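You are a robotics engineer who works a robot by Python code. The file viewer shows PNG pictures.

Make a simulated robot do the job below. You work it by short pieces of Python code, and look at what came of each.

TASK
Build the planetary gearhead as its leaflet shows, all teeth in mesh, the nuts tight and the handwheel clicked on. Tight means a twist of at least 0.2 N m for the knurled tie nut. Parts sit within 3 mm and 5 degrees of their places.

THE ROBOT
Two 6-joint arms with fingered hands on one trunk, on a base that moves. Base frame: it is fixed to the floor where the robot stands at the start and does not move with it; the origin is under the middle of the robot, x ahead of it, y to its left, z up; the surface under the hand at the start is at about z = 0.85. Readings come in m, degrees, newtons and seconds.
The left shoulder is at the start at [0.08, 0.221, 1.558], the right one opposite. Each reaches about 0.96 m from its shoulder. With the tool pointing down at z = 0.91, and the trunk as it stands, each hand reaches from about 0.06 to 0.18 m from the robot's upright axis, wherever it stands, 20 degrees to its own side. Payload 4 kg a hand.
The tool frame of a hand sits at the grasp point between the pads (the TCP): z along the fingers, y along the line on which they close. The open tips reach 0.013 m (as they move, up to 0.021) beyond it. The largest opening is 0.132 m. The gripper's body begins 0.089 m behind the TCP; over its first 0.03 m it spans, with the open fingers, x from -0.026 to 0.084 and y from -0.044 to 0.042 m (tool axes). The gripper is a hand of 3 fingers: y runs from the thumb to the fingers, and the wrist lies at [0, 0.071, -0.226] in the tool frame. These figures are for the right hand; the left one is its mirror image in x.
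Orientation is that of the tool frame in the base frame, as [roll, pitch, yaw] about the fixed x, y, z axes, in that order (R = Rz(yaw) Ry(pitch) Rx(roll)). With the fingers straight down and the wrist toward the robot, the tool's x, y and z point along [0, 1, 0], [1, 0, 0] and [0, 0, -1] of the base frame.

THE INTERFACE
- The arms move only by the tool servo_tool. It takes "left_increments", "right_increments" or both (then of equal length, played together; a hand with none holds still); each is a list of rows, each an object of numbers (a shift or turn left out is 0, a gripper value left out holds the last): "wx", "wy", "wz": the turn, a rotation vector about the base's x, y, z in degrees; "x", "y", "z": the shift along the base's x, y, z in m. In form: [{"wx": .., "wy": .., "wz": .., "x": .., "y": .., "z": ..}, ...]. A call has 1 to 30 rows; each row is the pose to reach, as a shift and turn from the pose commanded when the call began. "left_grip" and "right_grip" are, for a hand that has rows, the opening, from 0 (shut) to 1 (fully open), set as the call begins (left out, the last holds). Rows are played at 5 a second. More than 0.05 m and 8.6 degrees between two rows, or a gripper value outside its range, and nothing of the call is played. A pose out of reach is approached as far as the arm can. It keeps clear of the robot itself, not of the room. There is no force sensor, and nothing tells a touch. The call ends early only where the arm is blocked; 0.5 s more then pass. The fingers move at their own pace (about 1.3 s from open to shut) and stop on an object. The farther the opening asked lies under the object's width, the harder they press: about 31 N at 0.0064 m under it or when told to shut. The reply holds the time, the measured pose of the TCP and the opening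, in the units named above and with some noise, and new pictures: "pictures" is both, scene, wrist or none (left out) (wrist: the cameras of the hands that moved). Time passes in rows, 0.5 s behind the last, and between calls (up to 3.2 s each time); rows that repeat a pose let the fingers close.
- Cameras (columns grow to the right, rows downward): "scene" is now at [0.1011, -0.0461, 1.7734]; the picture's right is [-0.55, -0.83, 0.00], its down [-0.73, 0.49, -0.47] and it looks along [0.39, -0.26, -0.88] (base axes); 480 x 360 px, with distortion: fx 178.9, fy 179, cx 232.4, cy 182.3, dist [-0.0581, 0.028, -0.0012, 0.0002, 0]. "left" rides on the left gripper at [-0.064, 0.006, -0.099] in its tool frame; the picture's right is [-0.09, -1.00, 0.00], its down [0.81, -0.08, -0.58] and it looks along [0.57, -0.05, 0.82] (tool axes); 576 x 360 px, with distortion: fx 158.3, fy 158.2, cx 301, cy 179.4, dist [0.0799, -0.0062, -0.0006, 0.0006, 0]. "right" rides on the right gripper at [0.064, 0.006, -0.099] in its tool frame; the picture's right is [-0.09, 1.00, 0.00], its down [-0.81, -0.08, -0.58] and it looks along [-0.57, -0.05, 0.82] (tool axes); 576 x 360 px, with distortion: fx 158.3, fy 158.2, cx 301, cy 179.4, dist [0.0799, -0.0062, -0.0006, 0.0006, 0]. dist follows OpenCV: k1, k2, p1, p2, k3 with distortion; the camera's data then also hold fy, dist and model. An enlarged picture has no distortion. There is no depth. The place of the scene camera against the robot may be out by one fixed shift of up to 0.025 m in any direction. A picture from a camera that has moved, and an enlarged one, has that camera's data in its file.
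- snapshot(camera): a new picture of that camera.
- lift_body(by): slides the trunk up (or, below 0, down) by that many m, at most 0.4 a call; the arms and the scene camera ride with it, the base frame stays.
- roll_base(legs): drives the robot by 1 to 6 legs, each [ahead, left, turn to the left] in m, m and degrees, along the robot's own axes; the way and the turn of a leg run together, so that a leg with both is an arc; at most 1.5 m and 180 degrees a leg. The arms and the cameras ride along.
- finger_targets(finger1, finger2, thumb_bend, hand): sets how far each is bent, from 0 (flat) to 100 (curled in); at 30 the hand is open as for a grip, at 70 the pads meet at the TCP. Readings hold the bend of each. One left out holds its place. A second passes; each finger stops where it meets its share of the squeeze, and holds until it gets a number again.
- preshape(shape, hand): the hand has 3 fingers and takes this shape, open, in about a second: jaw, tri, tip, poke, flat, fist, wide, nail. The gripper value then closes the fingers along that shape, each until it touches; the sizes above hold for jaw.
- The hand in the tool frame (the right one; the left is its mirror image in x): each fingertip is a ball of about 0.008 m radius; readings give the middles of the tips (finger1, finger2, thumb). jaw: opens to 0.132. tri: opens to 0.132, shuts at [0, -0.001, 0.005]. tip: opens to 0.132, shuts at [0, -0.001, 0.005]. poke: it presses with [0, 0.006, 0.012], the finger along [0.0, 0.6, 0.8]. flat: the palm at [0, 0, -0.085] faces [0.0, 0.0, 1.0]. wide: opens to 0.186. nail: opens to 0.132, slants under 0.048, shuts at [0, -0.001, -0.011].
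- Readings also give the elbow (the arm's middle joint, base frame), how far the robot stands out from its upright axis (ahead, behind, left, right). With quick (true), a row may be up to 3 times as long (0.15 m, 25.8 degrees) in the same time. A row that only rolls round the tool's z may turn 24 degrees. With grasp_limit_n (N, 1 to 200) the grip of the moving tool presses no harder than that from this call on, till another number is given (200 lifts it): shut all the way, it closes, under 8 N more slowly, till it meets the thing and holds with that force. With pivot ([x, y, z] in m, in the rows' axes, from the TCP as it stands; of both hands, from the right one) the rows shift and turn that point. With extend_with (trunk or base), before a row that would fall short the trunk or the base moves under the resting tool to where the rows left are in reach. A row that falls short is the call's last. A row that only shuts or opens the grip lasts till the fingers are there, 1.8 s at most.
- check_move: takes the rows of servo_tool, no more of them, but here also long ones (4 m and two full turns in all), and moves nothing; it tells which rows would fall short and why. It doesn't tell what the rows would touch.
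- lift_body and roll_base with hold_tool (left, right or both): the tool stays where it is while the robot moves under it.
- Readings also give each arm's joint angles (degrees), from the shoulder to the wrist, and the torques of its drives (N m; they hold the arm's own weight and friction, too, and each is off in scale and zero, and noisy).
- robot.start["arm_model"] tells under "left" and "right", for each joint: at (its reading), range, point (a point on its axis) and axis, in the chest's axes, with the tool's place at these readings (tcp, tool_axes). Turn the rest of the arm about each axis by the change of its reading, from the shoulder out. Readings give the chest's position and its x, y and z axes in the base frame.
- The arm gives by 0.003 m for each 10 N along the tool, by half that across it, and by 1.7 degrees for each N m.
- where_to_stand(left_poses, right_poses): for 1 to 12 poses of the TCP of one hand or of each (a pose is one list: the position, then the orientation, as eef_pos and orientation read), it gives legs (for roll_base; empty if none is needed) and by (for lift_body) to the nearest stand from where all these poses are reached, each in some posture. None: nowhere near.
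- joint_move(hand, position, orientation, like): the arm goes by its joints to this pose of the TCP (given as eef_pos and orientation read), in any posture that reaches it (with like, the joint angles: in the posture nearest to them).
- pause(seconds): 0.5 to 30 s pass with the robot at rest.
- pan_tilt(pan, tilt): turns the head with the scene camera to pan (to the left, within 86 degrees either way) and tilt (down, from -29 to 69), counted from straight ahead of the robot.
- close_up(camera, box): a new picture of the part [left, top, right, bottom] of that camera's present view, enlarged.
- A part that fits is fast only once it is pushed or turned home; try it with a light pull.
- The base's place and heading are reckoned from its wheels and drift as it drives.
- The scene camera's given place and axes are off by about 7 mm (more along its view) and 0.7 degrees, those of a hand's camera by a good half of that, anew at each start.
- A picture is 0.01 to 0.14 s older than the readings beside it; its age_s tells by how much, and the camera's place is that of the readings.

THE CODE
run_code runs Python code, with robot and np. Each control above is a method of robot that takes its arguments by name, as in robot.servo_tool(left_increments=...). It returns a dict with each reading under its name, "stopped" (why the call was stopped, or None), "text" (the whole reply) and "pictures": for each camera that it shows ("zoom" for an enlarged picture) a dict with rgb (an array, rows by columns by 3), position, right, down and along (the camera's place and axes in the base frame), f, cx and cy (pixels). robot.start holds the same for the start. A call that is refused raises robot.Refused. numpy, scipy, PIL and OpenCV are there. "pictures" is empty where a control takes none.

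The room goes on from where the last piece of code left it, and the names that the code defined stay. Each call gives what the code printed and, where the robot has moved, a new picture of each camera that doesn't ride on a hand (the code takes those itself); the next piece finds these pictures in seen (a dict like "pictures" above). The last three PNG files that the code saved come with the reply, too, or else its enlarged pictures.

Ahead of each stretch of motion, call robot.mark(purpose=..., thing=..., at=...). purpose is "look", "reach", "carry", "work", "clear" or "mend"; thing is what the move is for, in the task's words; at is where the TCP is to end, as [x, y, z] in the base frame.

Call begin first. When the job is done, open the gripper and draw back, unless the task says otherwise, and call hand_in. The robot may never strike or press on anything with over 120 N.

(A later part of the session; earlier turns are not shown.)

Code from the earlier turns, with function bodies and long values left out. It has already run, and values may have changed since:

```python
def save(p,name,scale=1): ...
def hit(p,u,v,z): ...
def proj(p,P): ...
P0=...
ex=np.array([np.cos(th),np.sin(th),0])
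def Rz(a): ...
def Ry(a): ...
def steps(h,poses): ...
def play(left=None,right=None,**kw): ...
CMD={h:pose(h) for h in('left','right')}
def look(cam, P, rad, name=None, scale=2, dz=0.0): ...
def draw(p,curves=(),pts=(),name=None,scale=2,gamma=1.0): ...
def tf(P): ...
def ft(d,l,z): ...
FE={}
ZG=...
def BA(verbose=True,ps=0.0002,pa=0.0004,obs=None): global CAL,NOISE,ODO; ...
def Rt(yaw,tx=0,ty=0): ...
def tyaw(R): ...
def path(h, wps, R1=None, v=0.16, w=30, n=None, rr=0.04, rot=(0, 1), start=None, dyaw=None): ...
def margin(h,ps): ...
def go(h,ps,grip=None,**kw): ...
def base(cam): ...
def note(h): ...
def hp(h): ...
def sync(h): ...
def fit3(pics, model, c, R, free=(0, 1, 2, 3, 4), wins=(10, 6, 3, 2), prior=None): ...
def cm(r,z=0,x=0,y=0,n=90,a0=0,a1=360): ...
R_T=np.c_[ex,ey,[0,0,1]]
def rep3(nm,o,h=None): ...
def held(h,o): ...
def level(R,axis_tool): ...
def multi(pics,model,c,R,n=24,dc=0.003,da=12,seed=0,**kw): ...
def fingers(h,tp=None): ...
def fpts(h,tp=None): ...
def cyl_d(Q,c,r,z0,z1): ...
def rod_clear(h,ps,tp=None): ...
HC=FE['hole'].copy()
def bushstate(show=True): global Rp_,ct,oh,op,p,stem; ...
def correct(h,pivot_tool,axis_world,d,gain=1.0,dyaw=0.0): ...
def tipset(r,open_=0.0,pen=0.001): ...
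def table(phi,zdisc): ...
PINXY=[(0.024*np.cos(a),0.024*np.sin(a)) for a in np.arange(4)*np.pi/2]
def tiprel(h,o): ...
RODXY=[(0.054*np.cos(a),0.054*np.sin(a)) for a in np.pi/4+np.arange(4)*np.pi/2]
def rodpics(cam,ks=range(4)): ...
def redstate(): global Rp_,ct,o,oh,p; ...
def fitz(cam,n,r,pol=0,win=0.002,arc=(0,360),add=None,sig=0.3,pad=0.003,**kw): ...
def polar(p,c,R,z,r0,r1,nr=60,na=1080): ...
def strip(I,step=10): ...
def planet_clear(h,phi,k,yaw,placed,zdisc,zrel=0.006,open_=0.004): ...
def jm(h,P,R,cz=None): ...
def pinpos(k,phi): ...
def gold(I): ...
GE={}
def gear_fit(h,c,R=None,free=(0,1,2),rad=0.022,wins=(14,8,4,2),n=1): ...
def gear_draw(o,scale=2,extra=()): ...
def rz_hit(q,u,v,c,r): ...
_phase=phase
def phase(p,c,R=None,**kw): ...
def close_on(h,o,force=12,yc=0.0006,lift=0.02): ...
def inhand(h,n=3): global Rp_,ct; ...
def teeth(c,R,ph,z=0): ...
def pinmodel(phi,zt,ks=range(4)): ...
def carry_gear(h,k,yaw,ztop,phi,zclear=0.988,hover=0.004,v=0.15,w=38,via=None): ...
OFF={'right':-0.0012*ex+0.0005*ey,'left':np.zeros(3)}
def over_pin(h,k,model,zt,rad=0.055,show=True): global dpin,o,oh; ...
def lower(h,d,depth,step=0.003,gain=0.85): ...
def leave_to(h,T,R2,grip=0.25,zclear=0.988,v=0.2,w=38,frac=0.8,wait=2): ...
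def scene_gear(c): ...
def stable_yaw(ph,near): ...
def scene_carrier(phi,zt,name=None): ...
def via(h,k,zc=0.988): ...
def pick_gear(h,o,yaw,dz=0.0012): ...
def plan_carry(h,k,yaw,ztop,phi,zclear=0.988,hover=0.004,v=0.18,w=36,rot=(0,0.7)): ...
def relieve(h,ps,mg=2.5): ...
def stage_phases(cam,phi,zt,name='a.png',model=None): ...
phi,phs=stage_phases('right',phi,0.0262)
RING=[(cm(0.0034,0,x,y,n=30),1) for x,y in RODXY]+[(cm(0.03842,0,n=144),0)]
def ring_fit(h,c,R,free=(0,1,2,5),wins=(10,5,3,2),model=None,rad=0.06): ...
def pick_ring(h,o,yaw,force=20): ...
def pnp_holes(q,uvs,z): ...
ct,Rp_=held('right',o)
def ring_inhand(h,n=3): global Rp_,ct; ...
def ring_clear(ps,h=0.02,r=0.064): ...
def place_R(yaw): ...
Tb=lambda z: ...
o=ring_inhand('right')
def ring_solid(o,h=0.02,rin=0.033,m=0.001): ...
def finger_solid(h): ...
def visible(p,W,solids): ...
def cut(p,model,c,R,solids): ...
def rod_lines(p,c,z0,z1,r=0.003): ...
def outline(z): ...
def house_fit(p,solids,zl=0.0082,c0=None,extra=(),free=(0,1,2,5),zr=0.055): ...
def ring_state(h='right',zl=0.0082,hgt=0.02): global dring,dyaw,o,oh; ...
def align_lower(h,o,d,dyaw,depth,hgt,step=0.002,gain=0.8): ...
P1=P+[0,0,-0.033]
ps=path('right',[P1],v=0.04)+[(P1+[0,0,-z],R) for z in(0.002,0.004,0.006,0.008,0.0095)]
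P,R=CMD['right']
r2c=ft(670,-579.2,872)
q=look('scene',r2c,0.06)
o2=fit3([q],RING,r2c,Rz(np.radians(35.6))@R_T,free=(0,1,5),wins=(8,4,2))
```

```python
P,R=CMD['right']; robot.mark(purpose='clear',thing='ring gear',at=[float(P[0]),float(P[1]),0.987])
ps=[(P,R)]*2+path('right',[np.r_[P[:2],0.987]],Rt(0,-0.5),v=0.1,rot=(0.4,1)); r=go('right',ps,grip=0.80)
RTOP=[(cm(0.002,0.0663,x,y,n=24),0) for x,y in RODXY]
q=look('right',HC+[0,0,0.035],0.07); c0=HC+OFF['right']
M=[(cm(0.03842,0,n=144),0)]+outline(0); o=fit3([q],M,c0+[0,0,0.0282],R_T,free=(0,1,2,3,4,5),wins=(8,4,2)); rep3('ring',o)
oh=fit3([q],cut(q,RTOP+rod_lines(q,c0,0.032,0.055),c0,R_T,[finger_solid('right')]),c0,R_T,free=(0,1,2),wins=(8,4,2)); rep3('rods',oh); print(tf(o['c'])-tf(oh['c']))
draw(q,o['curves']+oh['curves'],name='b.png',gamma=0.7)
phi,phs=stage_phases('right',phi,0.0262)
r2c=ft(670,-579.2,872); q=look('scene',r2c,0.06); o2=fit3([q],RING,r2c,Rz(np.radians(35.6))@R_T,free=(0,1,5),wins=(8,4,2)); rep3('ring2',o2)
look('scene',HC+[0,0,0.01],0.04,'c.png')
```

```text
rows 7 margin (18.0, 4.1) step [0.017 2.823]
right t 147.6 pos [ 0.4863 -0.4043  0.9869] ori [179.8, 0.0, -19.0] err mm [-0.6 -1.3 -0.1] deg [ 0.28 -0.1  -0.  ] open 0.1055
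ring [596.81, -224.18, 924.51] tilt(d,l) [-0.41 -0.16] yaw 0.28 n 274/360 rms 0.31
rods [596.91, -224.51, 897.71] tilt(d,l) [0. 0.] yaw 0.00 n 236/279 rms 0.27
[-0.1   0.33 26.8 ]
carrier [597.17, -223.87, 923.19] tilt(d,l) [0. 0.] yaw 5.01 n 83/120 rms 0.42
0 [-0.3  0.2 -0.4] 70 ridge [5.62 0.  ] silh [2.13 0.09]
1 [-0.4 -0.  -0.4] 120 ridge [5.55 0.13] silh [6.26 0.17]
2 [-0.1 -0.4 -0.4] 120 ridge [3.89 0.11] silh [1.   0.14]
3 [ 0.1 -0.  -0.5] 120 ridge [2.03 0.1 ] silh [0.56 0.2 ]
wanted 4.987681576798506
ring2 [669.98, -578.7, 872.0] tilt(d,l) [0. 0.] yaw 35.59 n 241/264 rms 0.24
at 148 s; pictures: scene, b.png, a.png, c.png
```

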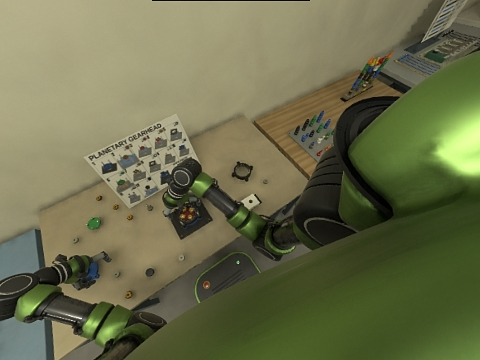

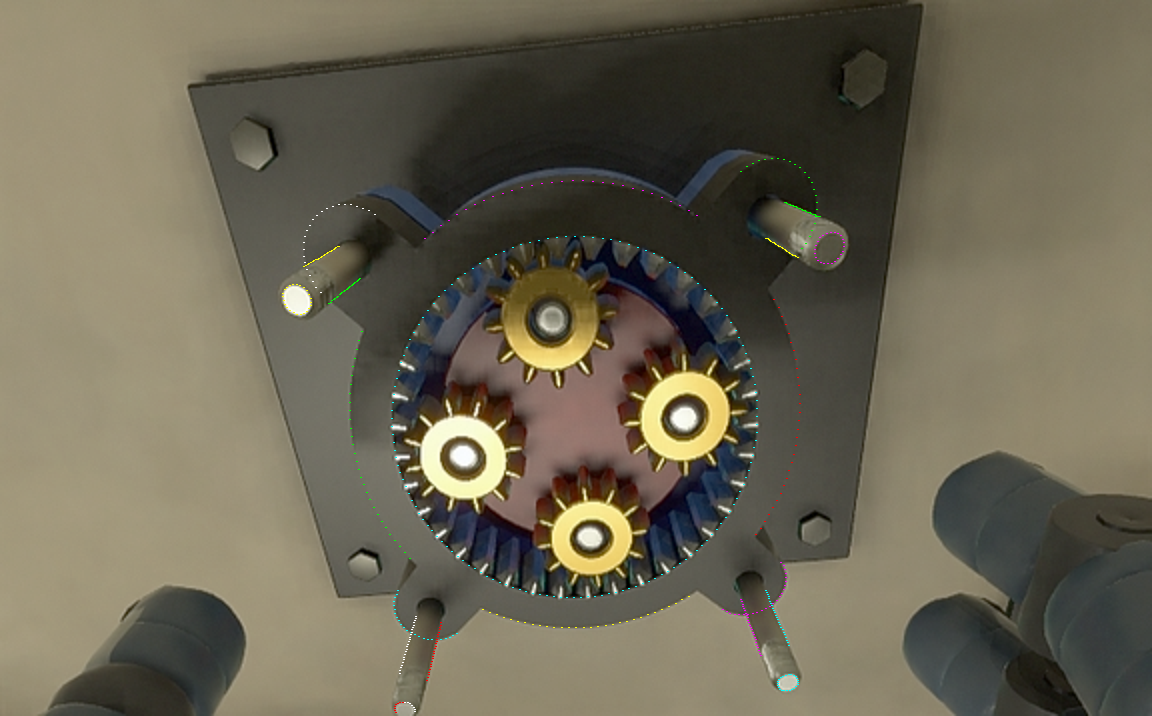

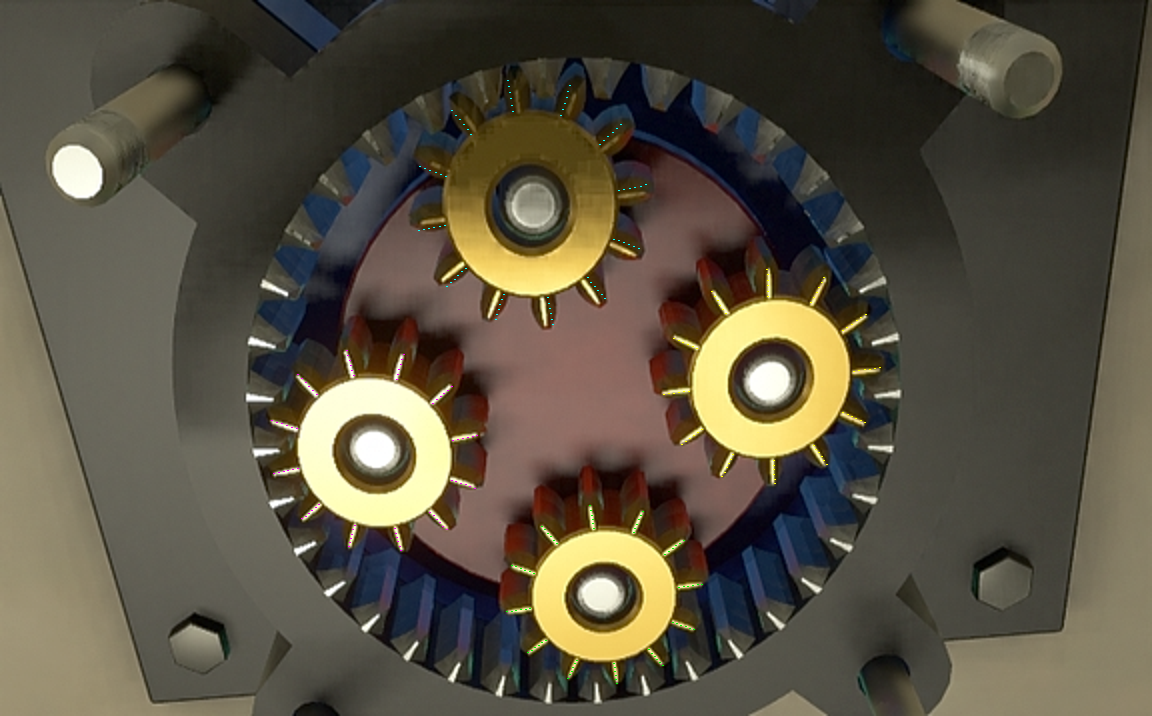

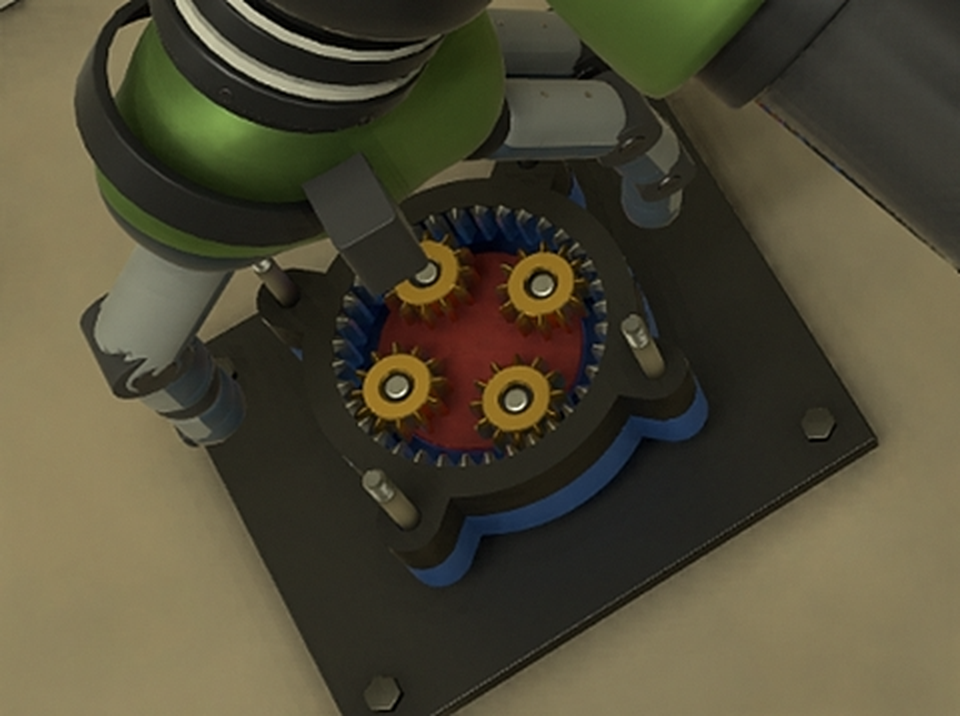

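```python
gc=Rz(ODO[2]).T@(P0['green']-[ODO[0],ODO[1],0]); gc[2]=0.871; q=look('scene',gc,0.04)
CARR=[(cm(0.02907,0,n=120),0)]+[(cm(0.00235,0.0122,x,y,n=30),0) for x,y in PINXY]
og=multi([q],CARR,gc-0.004*ex,Rz(np.radians(-12.8))@R_T,n=6,dc=0.0015,da=0,free=(0,1,2,5),wins=(12,6,3,2)); rep3('green',og); draw(q,og['curves'],name='a.png')
for n in ZG['t']: FE[n][2]=0.9635
for ph2 in(-9,0,6):
    print('phi',ph2)
    for k,pl in[(0,[]),(2,[]),(2,[0]),(3,[0]),(3,[2]),(2,[3]),(0,[3]),(3,[0,2]),(1,[0,2,3])]:
        c=[(y,planet_clear('left',ph2,k,y,pl,0.9312,zrel=0.007).min()) for y in range(136,300,4)]
        print('  pin',k,pl,[(y,float(v)) for y,v in c if v>2.0 and not 230<y<250])
```

```text
green [811.48, 168.11, 876.54] tilt(d,l) [0. 0.] yaw -14.42 n 143/240 rms 0.36
phi -9
  pin 0 [] [(160, 2.4), (228, 2.6), (292, 2.1), (296, 3.2)]
  pin 2 [] [(136, 3.2), (140, 2.1), (252, 4.6), (256, 6.4), (260, 8.1), (264, 9.7), (268, 10.1), (272, 8.6), (276, 7.1), (280, 5.6), (284, 4.3), (288, 3.1), (292, 2.1)]
  pin 2 [0] [(136, 3.2), (140, 2.1), (252, 4.5), (256, 4.2), (260, 4.0), (264, 4.1), (268, 4.3), (272, 4.7), (276, 5.3), (280, 5.6), (284, 4.3), (288, 3.1), (292, 2.1)]
  pin 3 [0] [(204, 2.5), (208, 3.7), (212, 4.9), (216, 6.2), (220, 5.1), (224, 3.8), (228, 2.6)]
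  pin 3 [2] [(136, 2.3)]
  pin 2 [3] [(136, 3.2), (140, 2.1), (256, 2.4), (260, 3.7), (264, 5.2), (268, 6.5), (272, 7.7), (276, 7.1), (280, 5.6), (284, 4.3), (288, 3.1), (292, 2.1)]
  pin 0 [3] [(228, 2.5)]
  pin 3 [0, 2] []
  pin 1 [0, 2, 3] [(168, 3.1), (172, 3.7), (176, 2.4)]
phi 0
  pin 0 [] [(224, 4.3), (228, 5.4)]
  pin 2 [] [(136, 4.3), (252, 6.0), (256, 7.4), (260, 8.9), (264, 10.5), (268, 10.8), (272, 10.8), (276, 10.5), (280, 8.9), (284, 7.4), (288, 6.0), (292, 4.6), (296, 3.4)]
  pin 2 [0] [(136, 4.3), (252, 5.9), (256, 5.2), (260, 4.6), (264, 4.2), (268, 4.0), (272, 4.0), (276, 4.2), (280, 4.6), (284, 5.2), (288, 5.9), (292, 4.6), (296, 3.4)]
  pin 3 [0] [(212, 2.2), (216, 3.3), (220, 4.6), (224, 5.2), (228, 2.6)]
  pin 3 [2] [(136, 5.2), (140, 4.6), (144, 3.3), (148, 2.2)]
  pin 2 [3] [(136, 4.3), (264, 2.1), (268, 3.4), (272, 4.8), (276, 6.2), (280, 7.4), (284, 7.4), (288, 6.0), (292, 4.6), (296, 3.4)]
  pin 0 [3] [(224, 4.3), (228, 5.2)]
  pin 3 [0, 2] []
  pin 1 [0, 2, 3] [(176, 2.7), (180, 4.0), (184, 2.7)]
phi 6
  pin 0 [] [(220, 2.9), (224, 4.1), (228, 5.4)]
  pin 2 [] [(136, 2.6), (200, 2.1), (252, 4.0), (256, 5.3), (260, 6.7), (264, 8.2), (268, 9.7), (272, 11.0), (276, 10.8), (280, 9.3), (284, 7.6), (288, 5.8), (292, 3.8)]
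  pin 2 [0] [(136, 2.6), (200, 2.1), (252, 4.0), (256, 5.3), (260, 5.5), (264, 4.9), (268, 4.4), (272, 4.1), (276, 4.0), (280, 4.1), (284, 4.4), (288, 4.9), (292, 3.8)]
  pin 3 [0] [(220, 2.7), (224, 3.3)]
  pin 3 [2] [(136, 4.7), (140, 6.1), (144, 5.2), (148, 4.0), (152, 2.7)]
  pin 2 [3] [(136, 2.6), (272, 2.7), (276, 4.1), (280, 5.5), (284, 6.8), (288, 5.8), (292, 3.8)]
  pin 0 [3] [(220, 2.9), (224, 4.1), (228, 5.4)]
  pin 3 [0, 2] []
  pin 1 [0, 2, 3] [(180, 2.1), (184, 3.4), (188, 3.4), (192, 2.1)]
at 148 s; pictures: a.png
```

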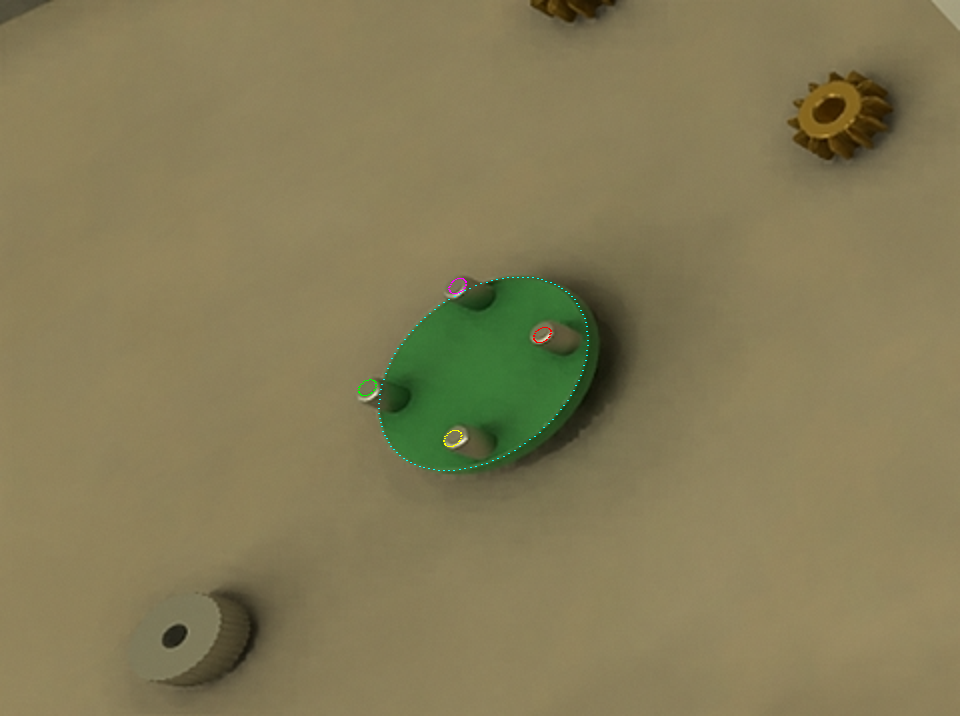

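```python
og=fit3([q],CARR,hit(q,*proj(q,og['c'])[0],0.871),og['R'],free=(0,1,5),wins=(4,2)); rep3('green',og); gc=og['c']
for y in(166,170,174,257): print(y,[jm('left',np.r_[gc[:2],z],Rt(y,-1)) for z in(0.872,0.91,0.95)])
for k,y in[(0,226),(0,224),(3,222),(3,220),(2,137),(1,182)]: print(k,y,[[jm('left',np.r_[pinpos(k,2)[:2],z],Rt(y,-2.5),cz) for z in(0.95,0.987)] for cz in(1.37,1.47,1.58)])
for k in('g1','g2','g3','g4'): print(k,[[y for y in range(120,300,10) if (jm('left',np.r_[GE[k][0][:2],0.865],Rt(y,-1.5),cz) or (-9,0))[0]>3 and jm('left',np.r_[GE[k][0][:2],0.865],Rt(y,-1.5),cz)[1]>0] for cz in(1.37,1.47,1.58)])
```

```text
green [815.01, 171.02, 871.0] tilt(d,l) [0. 0.] yaw -14.47 n 133/240 rms 0.29
166 [(7, 51), (10, 57), (3, 62)]
170 [(12, 55), (11, 61), (4, 65)]
174 [(16, 59), (12, 65), (6, 69)]
257 [(32, 140), (29, 143), (26, 146)]
0 226 [[(2, 170), (1, 171)], [(5, 167), (4, 168)], [(8, 164), (7, 165)]]
0 224 [[(4, 168), (3, 169)], [(7, 165), (6, 166)], [(11, 161), (9, 163)]]
3 222 [[(2, 170), (1, 171)], [(4, 168), (3, 169)], [(7, 165), (6, 166)]]
3 220 [[(4, 168), (3, 169)], [(6, 166), (5, 167)], [(10, 162), (9, 163)]]
2 137 [[(-11, 104), (-15, 110)], [(1, 91), (-4, 95)], [(15, 79), (10, 83)]]
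1 182 [[(10, 132), (4, 136)], [(24, 123), (19, 126)], [(39, 112), (34, 116)]]
g1 [[220, 230, 240, 250, 260, 270], [], []]
g2 [[160, 170, 180, 190, 200, 210, 220, 230, 240, 250, 260], [170, 180, 190, 200, 210, 220, 230, 240, 250, 260], [260, 270]]
g3 [[180, 190, 200, 210, 220, 230, 240, 250, 260], [150, 160, 170, 180, 190, 200, 210, 220, 230, 240, 250, 260], [160, 170, 180, 190, 200, 210, 220, 230, 240, 250, 260]]
g4 [[220, 230, 240, 250, 260, 270, 280, 290], [200, 210, 220, 230, 240, 250, 260, 270, 280, 290], [160, 170, 180, 190, 200, 210, 220, 230, 240, 250, 260, 270, 280, 290]]
at 148 s; pictures: none, as the robot has not moved
```

```python
sync('left'); sync('right')
TL=np.r_[gc[:2],0.908]; PL=CMD['left'][0]; TR=np.r_[o2['c'][:2],0.975]; PR=CMD['right'][0]
Lp=path('left',[(PL+TL)/2+[0,0,0.04],TL],Rt(172,-1),n=14,rr=0.1); Rp=path('right',[np.r_[(PR*0.6+0.4*TR)[:2],0.99],TR],Rt(-54.4,-0.5),n=14,rr=0.1)
Lp+=[Lp[-1]]; Rp+=[Rp[-1]]; print(margin('left',Lp),margin('right',Rp),steps('left',Lp),steps('right',Rp),rod_clear('right',Rp))
assert margin('left',Lp)[0]>1 and margin('right',Rp)[0]>1
robot.mark(purpose='reach',thing='green planet carrier with its sun gear',at=[float(gc[0]),float(gc[1]),0.872])
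r=play(left=Lp,right=Rp,left_grip=0.56); note('left'); note('right')
q=look('left',gc,0.045); og=multi([q],CARR,gc,og['R'],n=4,dc=0.001,da=0,free=(0,1,2,5),wins=(14,8,4,2)); rep3('green',og,'left'); draw(q,og['curves'],name='a.png',gamma=0.7)
save(base('right'),'b.png',2); print(proj(base('right'),gc))
```

```text
(2.0, 8.7) (17.3, 5.4) (np.float64(0.023289123169334514), np.float64(3.136239414489066)) (np.float64(0.034708821061653225), np.float64(5.191079935452034)) 14.6
left t 150.8 pos [ 0.8254 -0.1027  0.9069] ori [178.9, -0.1, 153.2] err mm [-0.9  0.9 -1.1] deg [0.13 0.04 0.2 ] open 0.0723
right t 150.8 pos [ 0.4483 -0.7632  0.9749] ori [179.6, 0.1, -73.6] err mm [ 3.2  2.1 -0.1] deg [ 0.12 -0.07 -0.2 ] open 0.1055
green [813.6, 170.88, 870.6] tilt(d,l) [0. 0.] yaw -12.44 n 163/240 rms 0.34 | in tool [ 0.75 -1.47 36.78] axis [0.1  1.03]
[[136.30238341 311.01297179]]
at 151 s; pictures: scene, a.png, b.png
```

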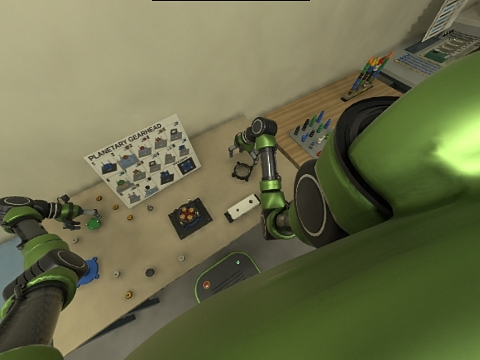

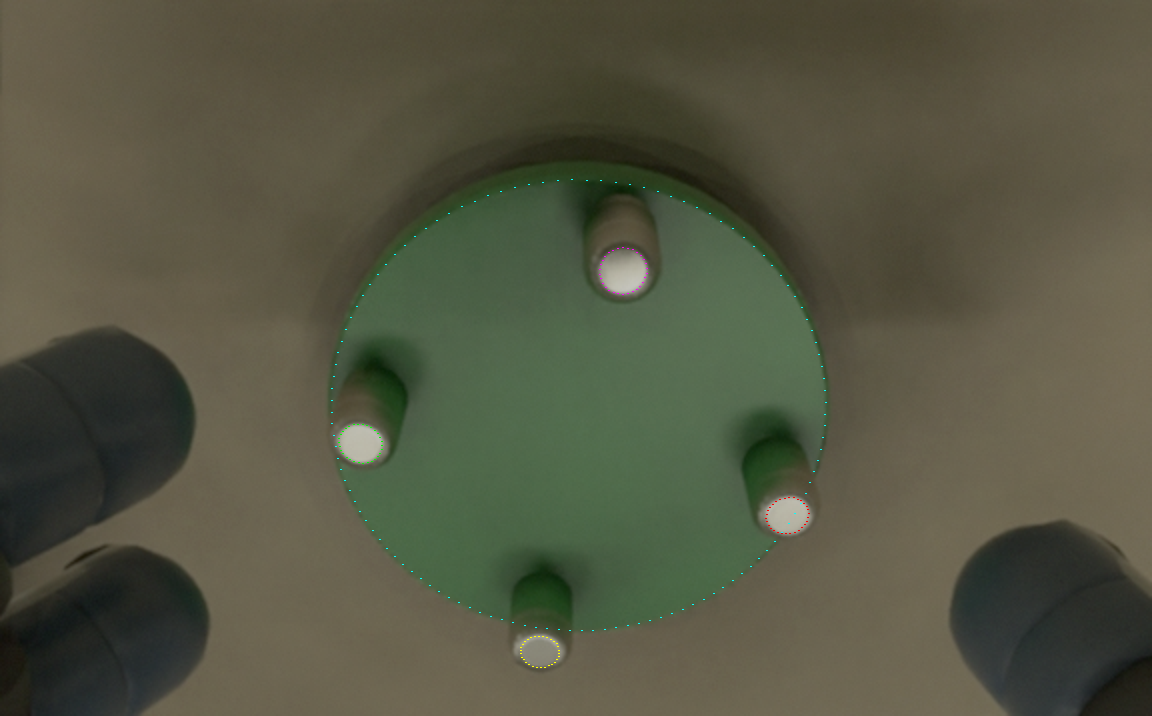

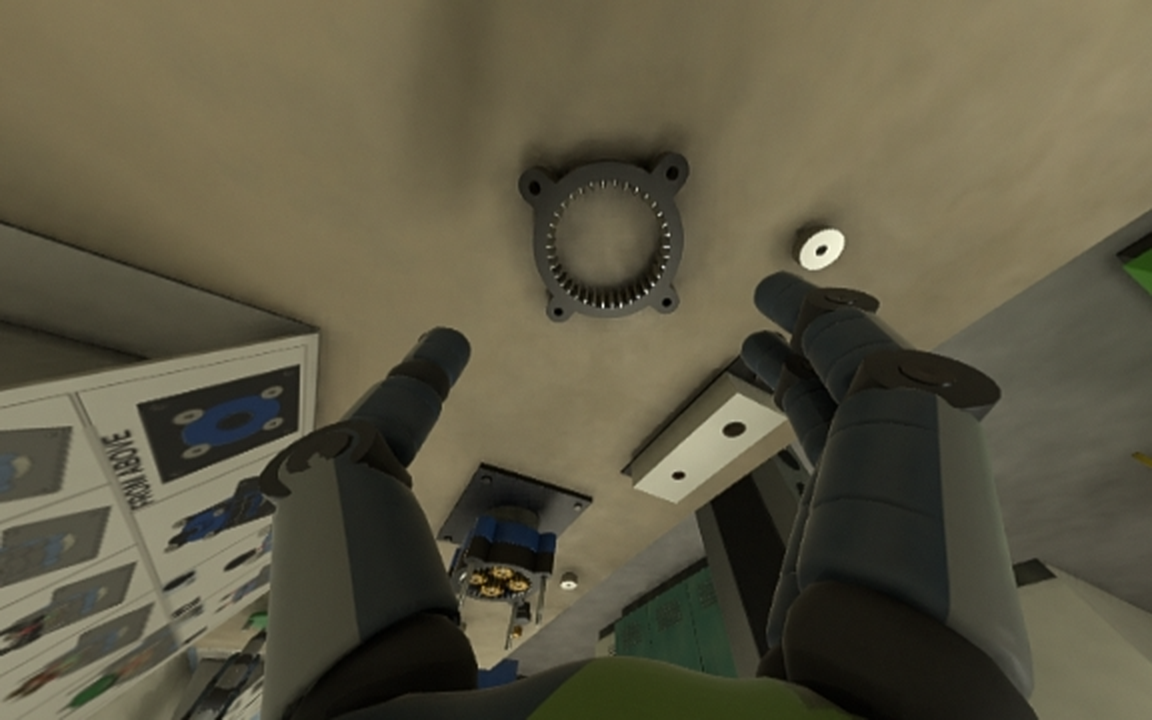

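```python
def carr_fit(h,c,R,free=(0,1,2,3,4,5),n=2):
    q=look(h,c,0.042); o=multi([q],CARR,c,R,n=n,dc=0.001,da=1 if 3 in free else 0,free=free,wins=(14,8,4,2)); o['p']=q; rep3('carrier',o,h); tiprel(h,o); return o
sync('left'); R=Rt(172,-1); T=og['c']-[0,0,0.0033]-R@np.array([0,0.0003,0.0044])
r=go('left',path('left',[T],R,v=0.045)); og=carr_fit('left',og['c'],og['R'],free=(0,1,2,5)); assert og['n']>110
ct,_=held('left',og); P,R=CMD['left']; T=(P+R@(np.array([ct[0],ct[1]-0.0003,ct[2]-0.0011])*0.8),R)
r=go('left',[T]*4,grip=0.0,grasp_limit_n=14); og=carr_fit('left',og['c'],og['R']); draw(og['p'],og['curves'],name='a.png',gamma=0.7)
look('right',og['c'],0.04,'b.png')
```

```text
rows 6 margin (12.1, 2.9) step [0.008 0.037]
left t 152.4 pos [ 0.8242 -0.1049  0.8707] ori [178.9, -0.1, 153.2] err mm [-0.5 -1.3 -1. ] deg [0.13 0.04 0.2 ] open 0.0723
carrier [815.44, 170.58, 870.58] tilt(d,l) [0. 0.] yaw -12.59 n 129/240 rms 0.38 | in tool [-1.3   1.05  1.16] axis [0.06 0.99]
tip r 45.4 z -2.9; tip r 46.5 z -3.2; tip r 46.2 z -4.0; 
rows 4 margin (16.2, 2.8) step [0.001 0.   ]
left t 153.9 pos [ 0.8268 -0.1047  0.8709] ori [178.9, -0.1, 153.2] err mm [ 0.9 -1.1 -0.8] deg [0.13 0.04 0.2 ] open 0.0516
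carrier [815.61, 171.32, 871.29] tilt(d,l) [0.14 0.21] yaw -12.68 n 125/240 rms 0.38 | in tool [ 0.07  0.77 -0.04] axis [-0.02  1.17]
tip r 36.3 z -4.3; tip r 36.4 z -4.9; tip r 34.8 z -5.1;
at 154 s; pictures: scene, a.png, b.png
```

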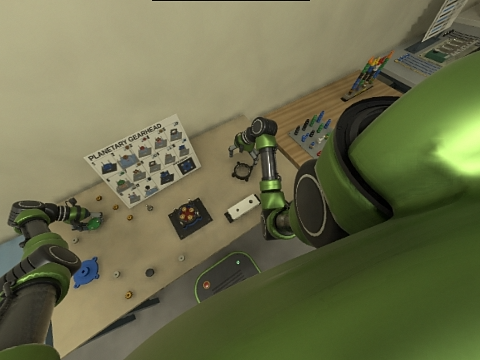

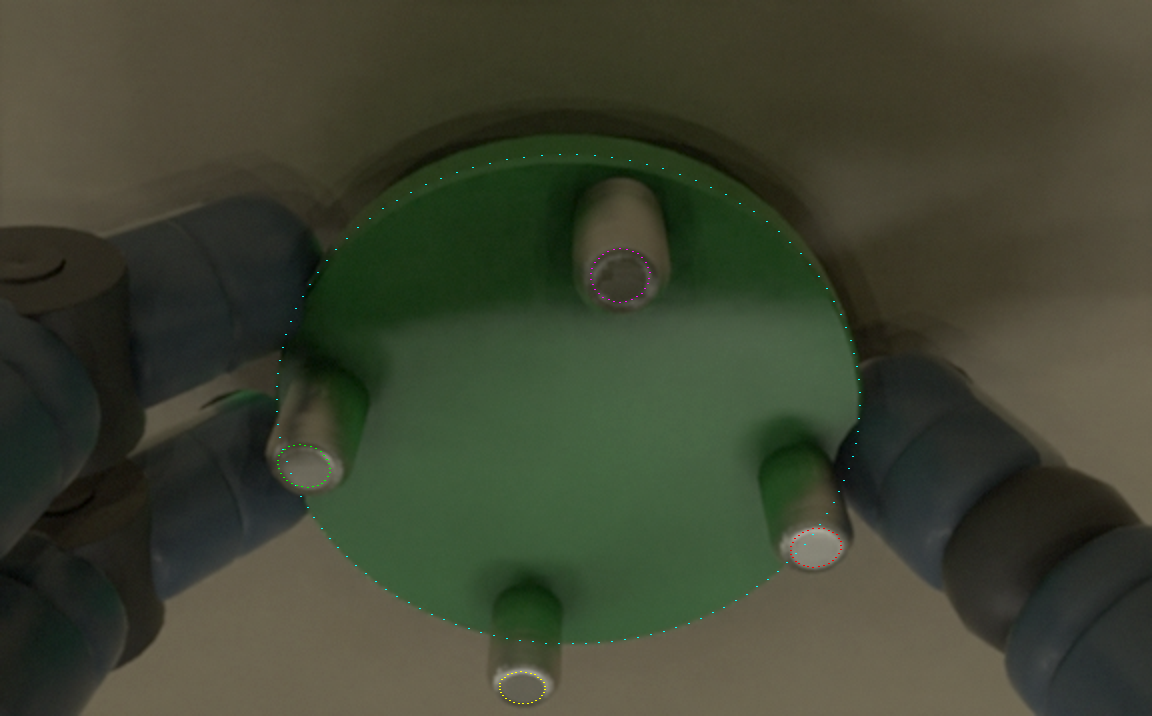

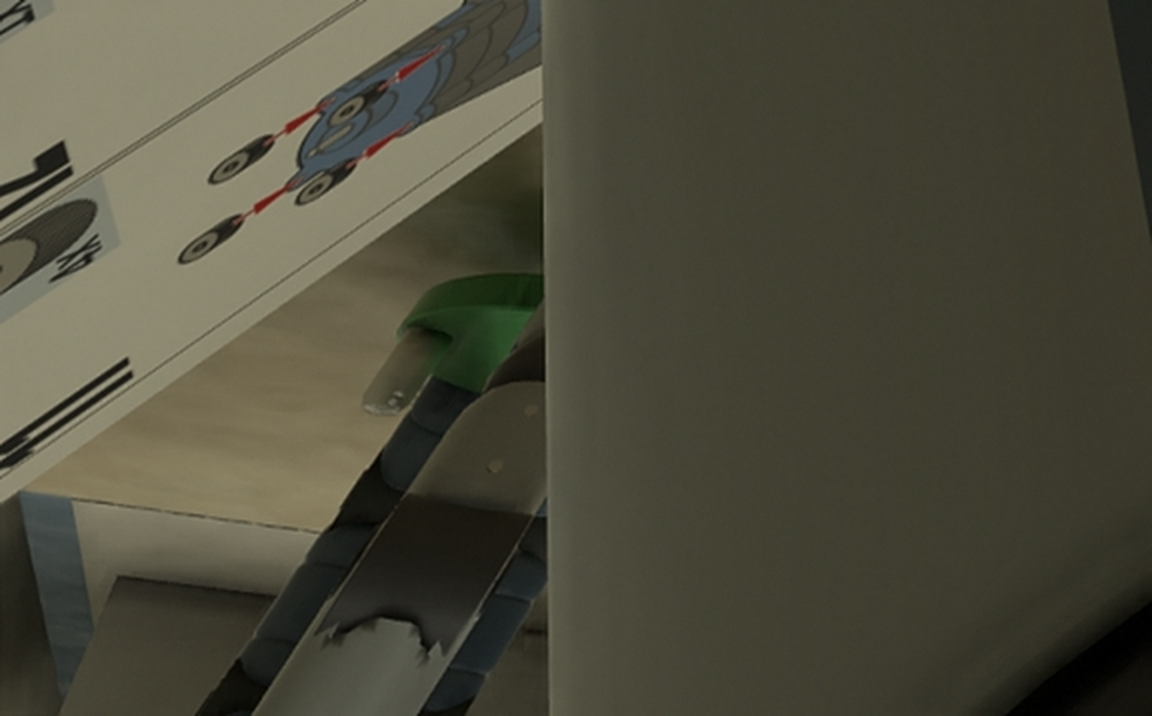

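```python
def carr_model(p,c,R):
    v=R.T@(p['position']-c); a=np.degrees(np.arctan2(v[1],v[0]))
    return [(cm(0.0295,-0.0004,n=70,a0=a+105,a1=a+255),0),(cm(0.02907,0,n=30,a0=a-40,a1=a+40),0),(cm(0.0295,-0.0056,n=30,a0=a-45,a1=a+45),0)]+[(cm(0.00235,0.0122,x,y,n=30),0) for x,y in PINXY]
def carr_fit(h,c,R,free=(0,1,2,3,4,5),n=3):
    q=look(h,c,0.042); o=multi([q],carr_model(q,c,R),c,R,n=n,dc=0.0007,da=1 if 3 in free else 0,free=free,wins=(8,4,3,2)); o['p']=q; rep3('carrier',o,h); tiprel(h,o); return o
og=carr_fit('left',og['c'],og['R']); ct,Rp_=held('left',og)
robot.mark(purpose='carry',thing='green planet carrier with its sun gear',at=[float(HC[0]),float(HC[1]),0.94])
P,R=CMD['left']; r=go('left',path('left',[P+[0,0,0.025]],v=0.05))
P,R=hp('left'); og=carr_fit('left',P+R@ct,R@Rp_); ct,Rp_=held('left',og); draw(og['p'],og['curves'],name='a.png',gamma=0.7)
```

```text
carrier [814.72, 171.24, 870.41] tilt(d,l) [-0.21 -0.09] yaw -13.35 n 170/250 rms 0.33 | in tool [0.94 0.55 0.83] axis [0.29 0.84]
tip r 36.7 z -3.7; tip r 36.3 z -4.2; tip r 34.6 z -4.0; 
rows 4 margin (13.6, 3.4) step [0.008 0.   ]
left t 155.3 pos [ 0.8255 -0.1047  0.8955] ori [178.9, -0.1, 153.2] err mm [-0.4 -1.1 -1.2] deg [0.13 0.04 0.2 ] open 0.051
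carrier [814.86, 170.68, 894.59] tilt(d,l) [-0.61 -0.1 ] yaw -13.49 n 164/250 rms 0.29 | in tool [1.06 0.52 1.4 ] axis [0.68 0.83]
tip r 35.3 z -2.9; tip r 36.3 z -3.6; tip r 34.3 z -3.5;
at 155 s; pictures: scene, a.png
```

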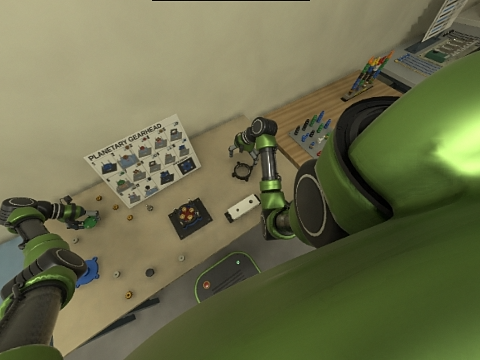

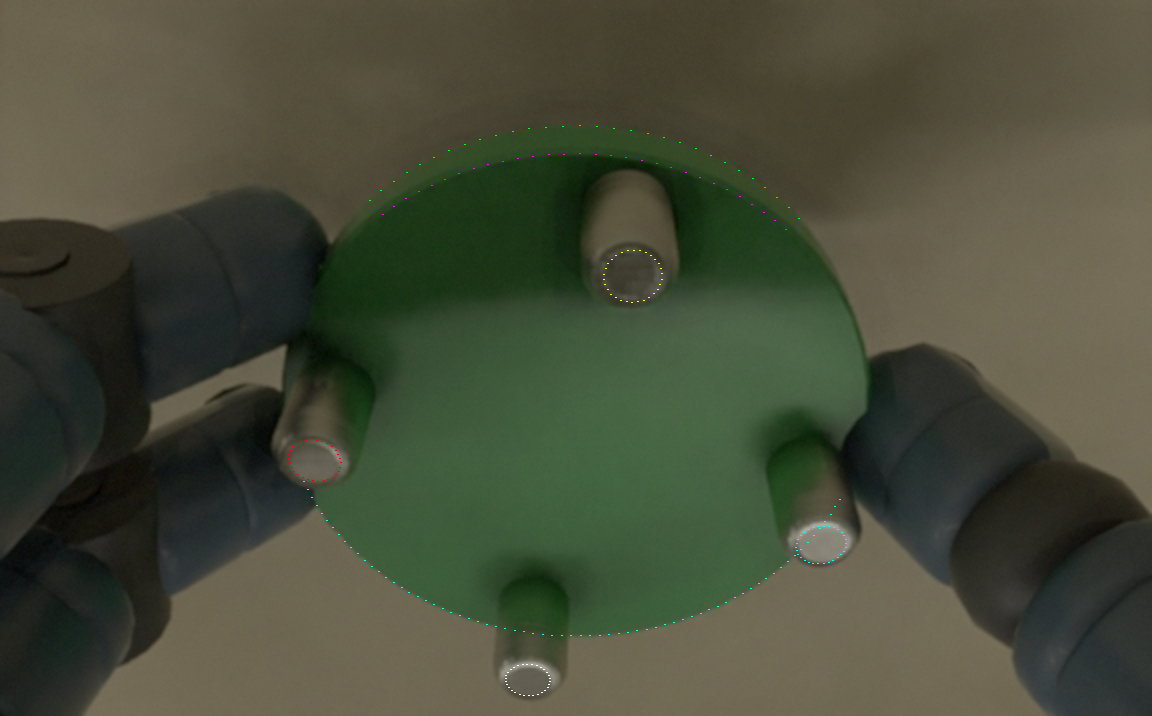

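```python
sync('left'); P,R=CMD['left']; R2=level(Rt(183),Rp_[:,2]); Tb=lambda z:np.r_[HC[:2],z]-R2@ct
ps=path('left',[np.r_[P[:2]*0.6+0.4*Tb(0)[:2]-0.02*ex[:2],0.99],Tb(0.992),Tb(0.950)],R2,v=0.15,rot=(0,0.7),rr=0.025); ps=relieve('left',ps+[ps[-1]]); print(rod_clear('left',ps),min((cyl_d((p_+R_@ct)[None]-[0,0,0.006],FE[n],0.033,0.9,0.9635)).min() for p_,R_ in ps for n in ZG['t']))
r=go('left',ps); P,R=hp('left'); og=carr_fit('left',P+R@ct,R@Rp_); ct,Rp_=held('left',og)
def disc_solid(o): 
    def f(Q):
        L=(Q-o['c'])@o['R']; return (np.hypot(L[...,0],L[...,1])<0.0305)&(L[...,2]<0.002)&(L[...,2]>-0.007)
    return f
def top_fit(p,solids,zl,c0=None,free=(0,1,2),inner=True):
    c=HC+OFF.get(p['cam'],0) if c0 is None else c0
    M=cut(p,outline(zl)+([(cm(0.03842,zl,n=120),0)] if inner else [])+rod_lines(p,c,zl+0.003,0.056)+RTOP,c,R_T,solids); return fit3([p],M,c,R_T,free=free,wins=(10,6,3,2))
RTOP=[(cm(0.002,0.0673,x,y,n=24),0) for x,y in RODXY]
q=look('left',HC+[0,0,0.04],0.07); oh=top_fit(q,[disc_solid(og),finger_solid('left')],0.0282); rep3('stack',oh); draw(q,oh['curves']+og['curves'],name='a.png',gamma=0.6)
print('sun bottom - planets top',tf(og['c']-0.0185*og['R'][:,2])-tf(oh['c']+[0,0,0.0268]))
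qr=look('right',HC+[0,0,0.04],0.025); draw(qr,name='b.png',gamma=0.6)
```

```text
lean [ 3.   4.5  6.   7.5  9.  10.5 12.  13.5 15.  15.  15.  13.5 12.  10.5
  9.   7.5  6.   4.5  3.   1.5  0.   0.   0.   0. ]
12.4 0.020457302331369324
rows 24 margin (1.2, 7.5) step [0.029 2.999]
left t 161.2 pos [ 0.4926 -0.4079  0.9525] ori [179.2, -0.6, 163.9] err mm [-0.6  0.1  1.1] deg [-0.06 -0.07 -0.1 ] open 0.0508
carrier [598.33, -224.86, 951.36] tilt(d,l) [-0.24 -0.05] yaw -2.81 n 167/250 rms 0.35 | in tool [0.79 0.36 1.8 ] axis [0.76 0.7 ]
tip r 35.3 z -2.6; tip r 36.5 z -3.2; tip r 34.1 z -3.0; 
stack [598.5, -225.86, 895.63] tilt(d,l) [0. 0.] yaw 0.00 n 299/425 rms 0.39
sun bottom - planets top [-0.09  1.02 10.43]
at 161 s; pictures: scene, a.png, b.png
```

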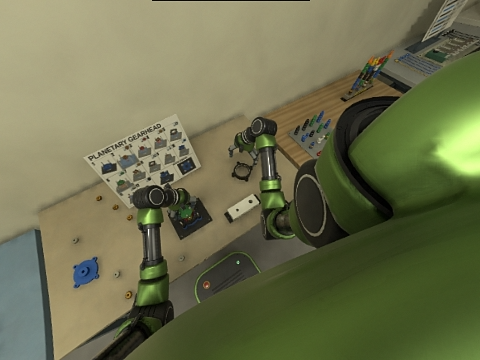

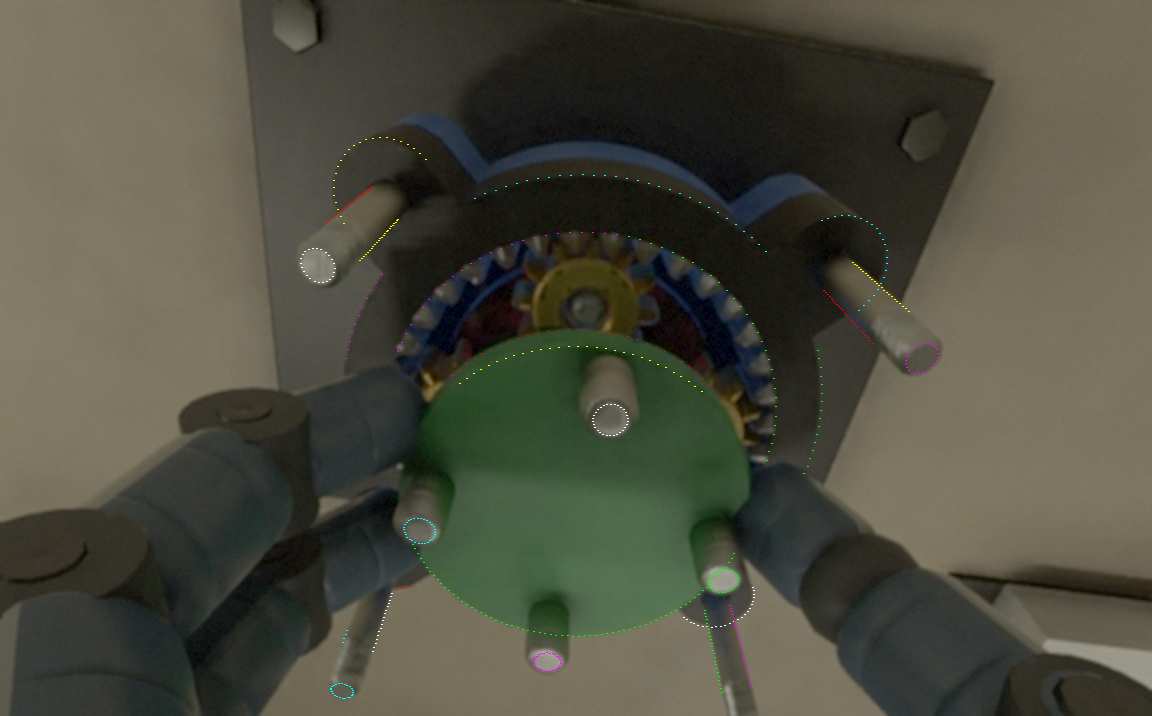

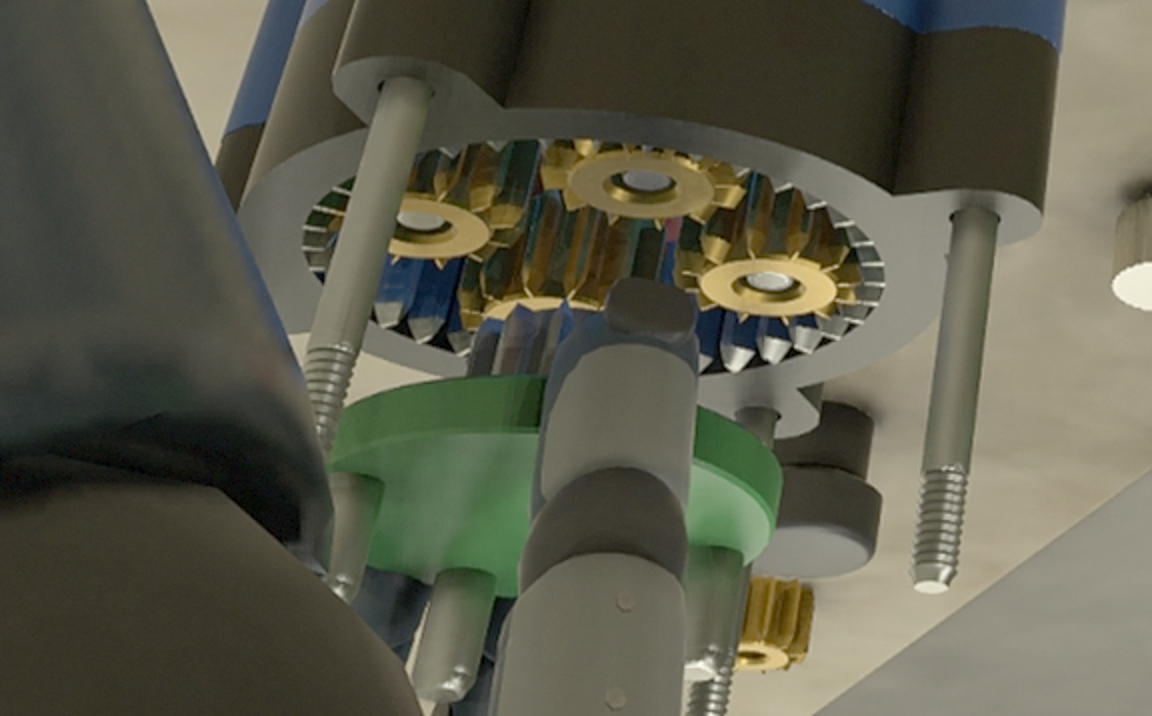

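```python
import inspect
print(PINXY, og['c'],tf(og['c']),tyaw(og['R']))
qr=look('right',og['c']+[0,0,-0.014],0.045,'a.png',2)
ql=look('left',og['c']+[0,0,-0.014],0.05,'b.png',2)
print(tf(qr['position']),tf(ql['position']),qr['f'],qr['rgb'].shape)
```

```text
[(np.float64(0.024), np.float64(0.0)), (np.float64(1.4695761589768239e-18), np.float64(0.024)), (np.float64(-0.024), np.float64(2.9391523179536477e-18)), (np.float64(-4.408728476930471e-18), np.float64(-0.024))] [ 0.49252837 -0.40740665  0.95135926] [ 598.33 -224.86  951.36] -2.8128955979167642
[ 705.67 -630.7  1075.56] [ 664.89 -215.11 1049.97] 1324.3 (358, 576, 3)
at 161 s; pictures: a.png, b.png
```

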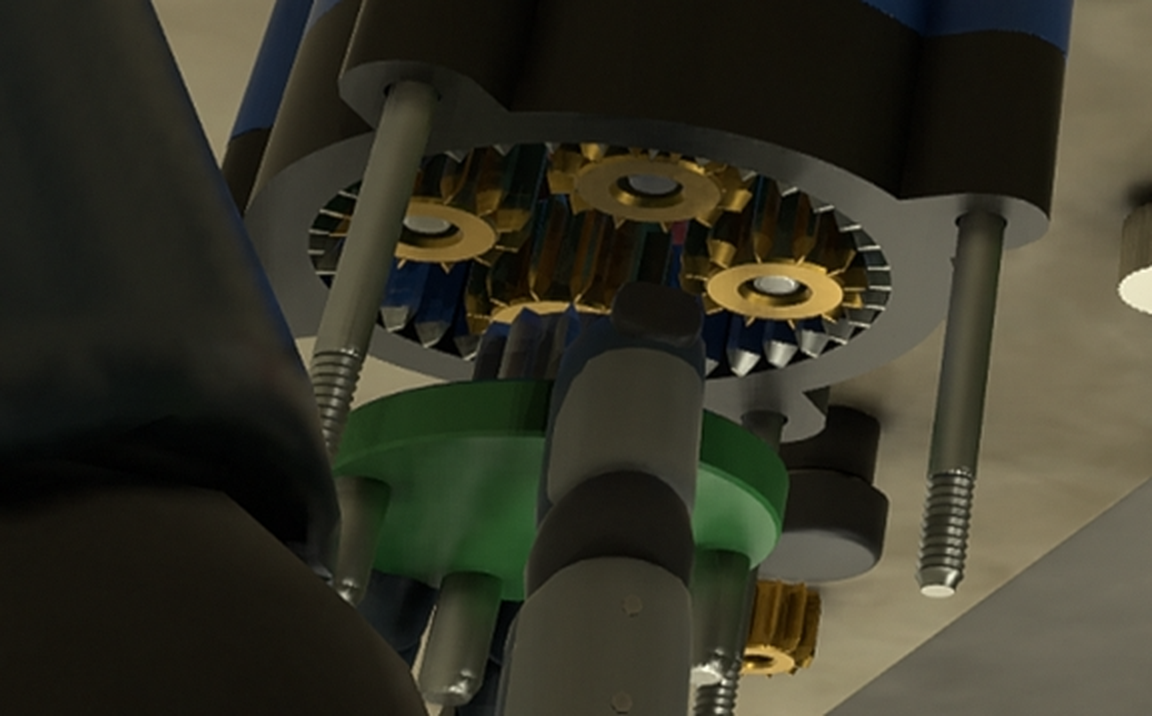

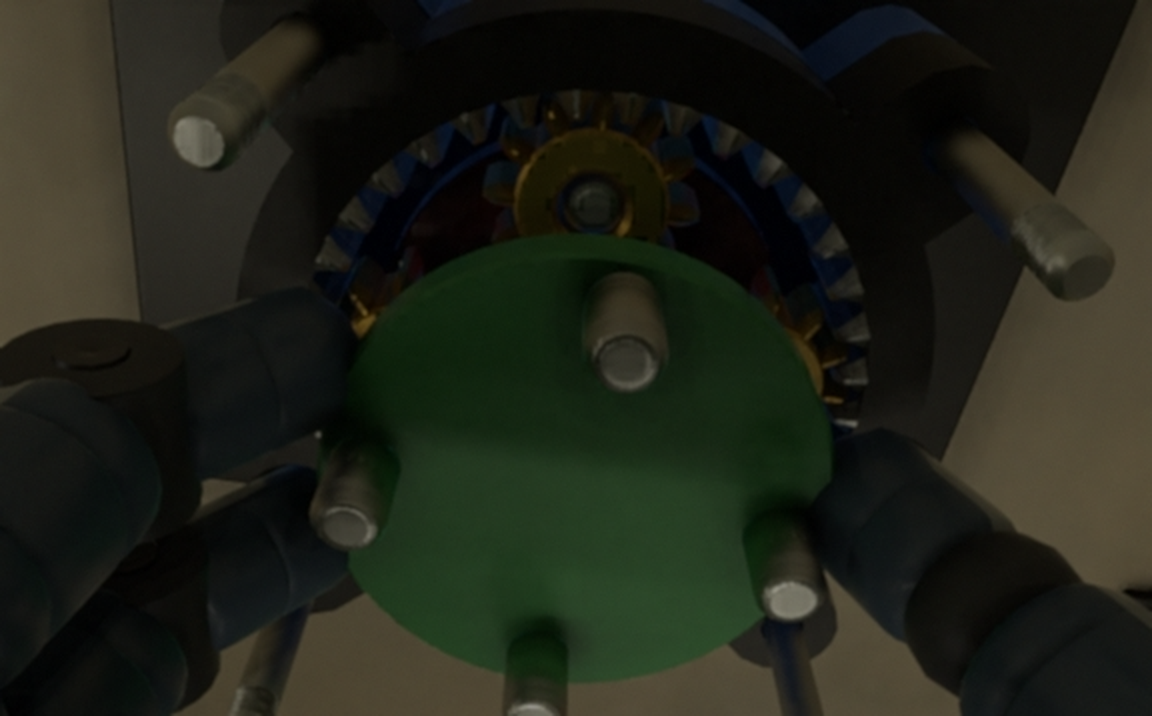

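```python
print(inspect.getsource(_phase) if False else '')
sunc=og['c']+og['R']@[0,0,-0.017]
q=look('right',sunc,0.022,None)
print(q['f'])
def flip(im): return im.rotate(180)
def enh(p,g=0.55):
    p=dict(p); p['rgb']=(255*(p['rgb']/255.)**g).astype('uint8'); return p
# fit carrier in right camera first
q0=look('right',og['c'],0.045)
v=og['R'].T@(q0['position']-og['c']); a=np.degrees(np.arctan2(v[1],v[0])); print('view az',a, 'elev',np.degrees(np.arcsin(v[2]/np.linalg.norm(v))))
M=[(cm(0.0295,-0.0056,n=30,a0=a+15,a1=a+80),0),(cm(0.0295,-0.0056,n=30,a0=a-80,a1=a-20),0),(cm(0.0293,-0.0002,n=30,a0=a+15,a1=a+80),0),(cm(0.0293,-0.0002,n=30,a0=a-80,a1=a-20),0)]
im=draw(enh(q),[og['c']+m@og['R'].T for m,_ in M]+[og['c']+cm(0.0135,-0.016)@og['R'].T,og['c']+cm(0.0092,-0.0182)@og['R'].T]); flip(im).save('a.png')
flip(draw(enh(q))).save('b.png')
```

```text
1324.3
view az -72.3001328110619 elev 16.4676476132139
at 161 s; pictures: a.png, b.png
```

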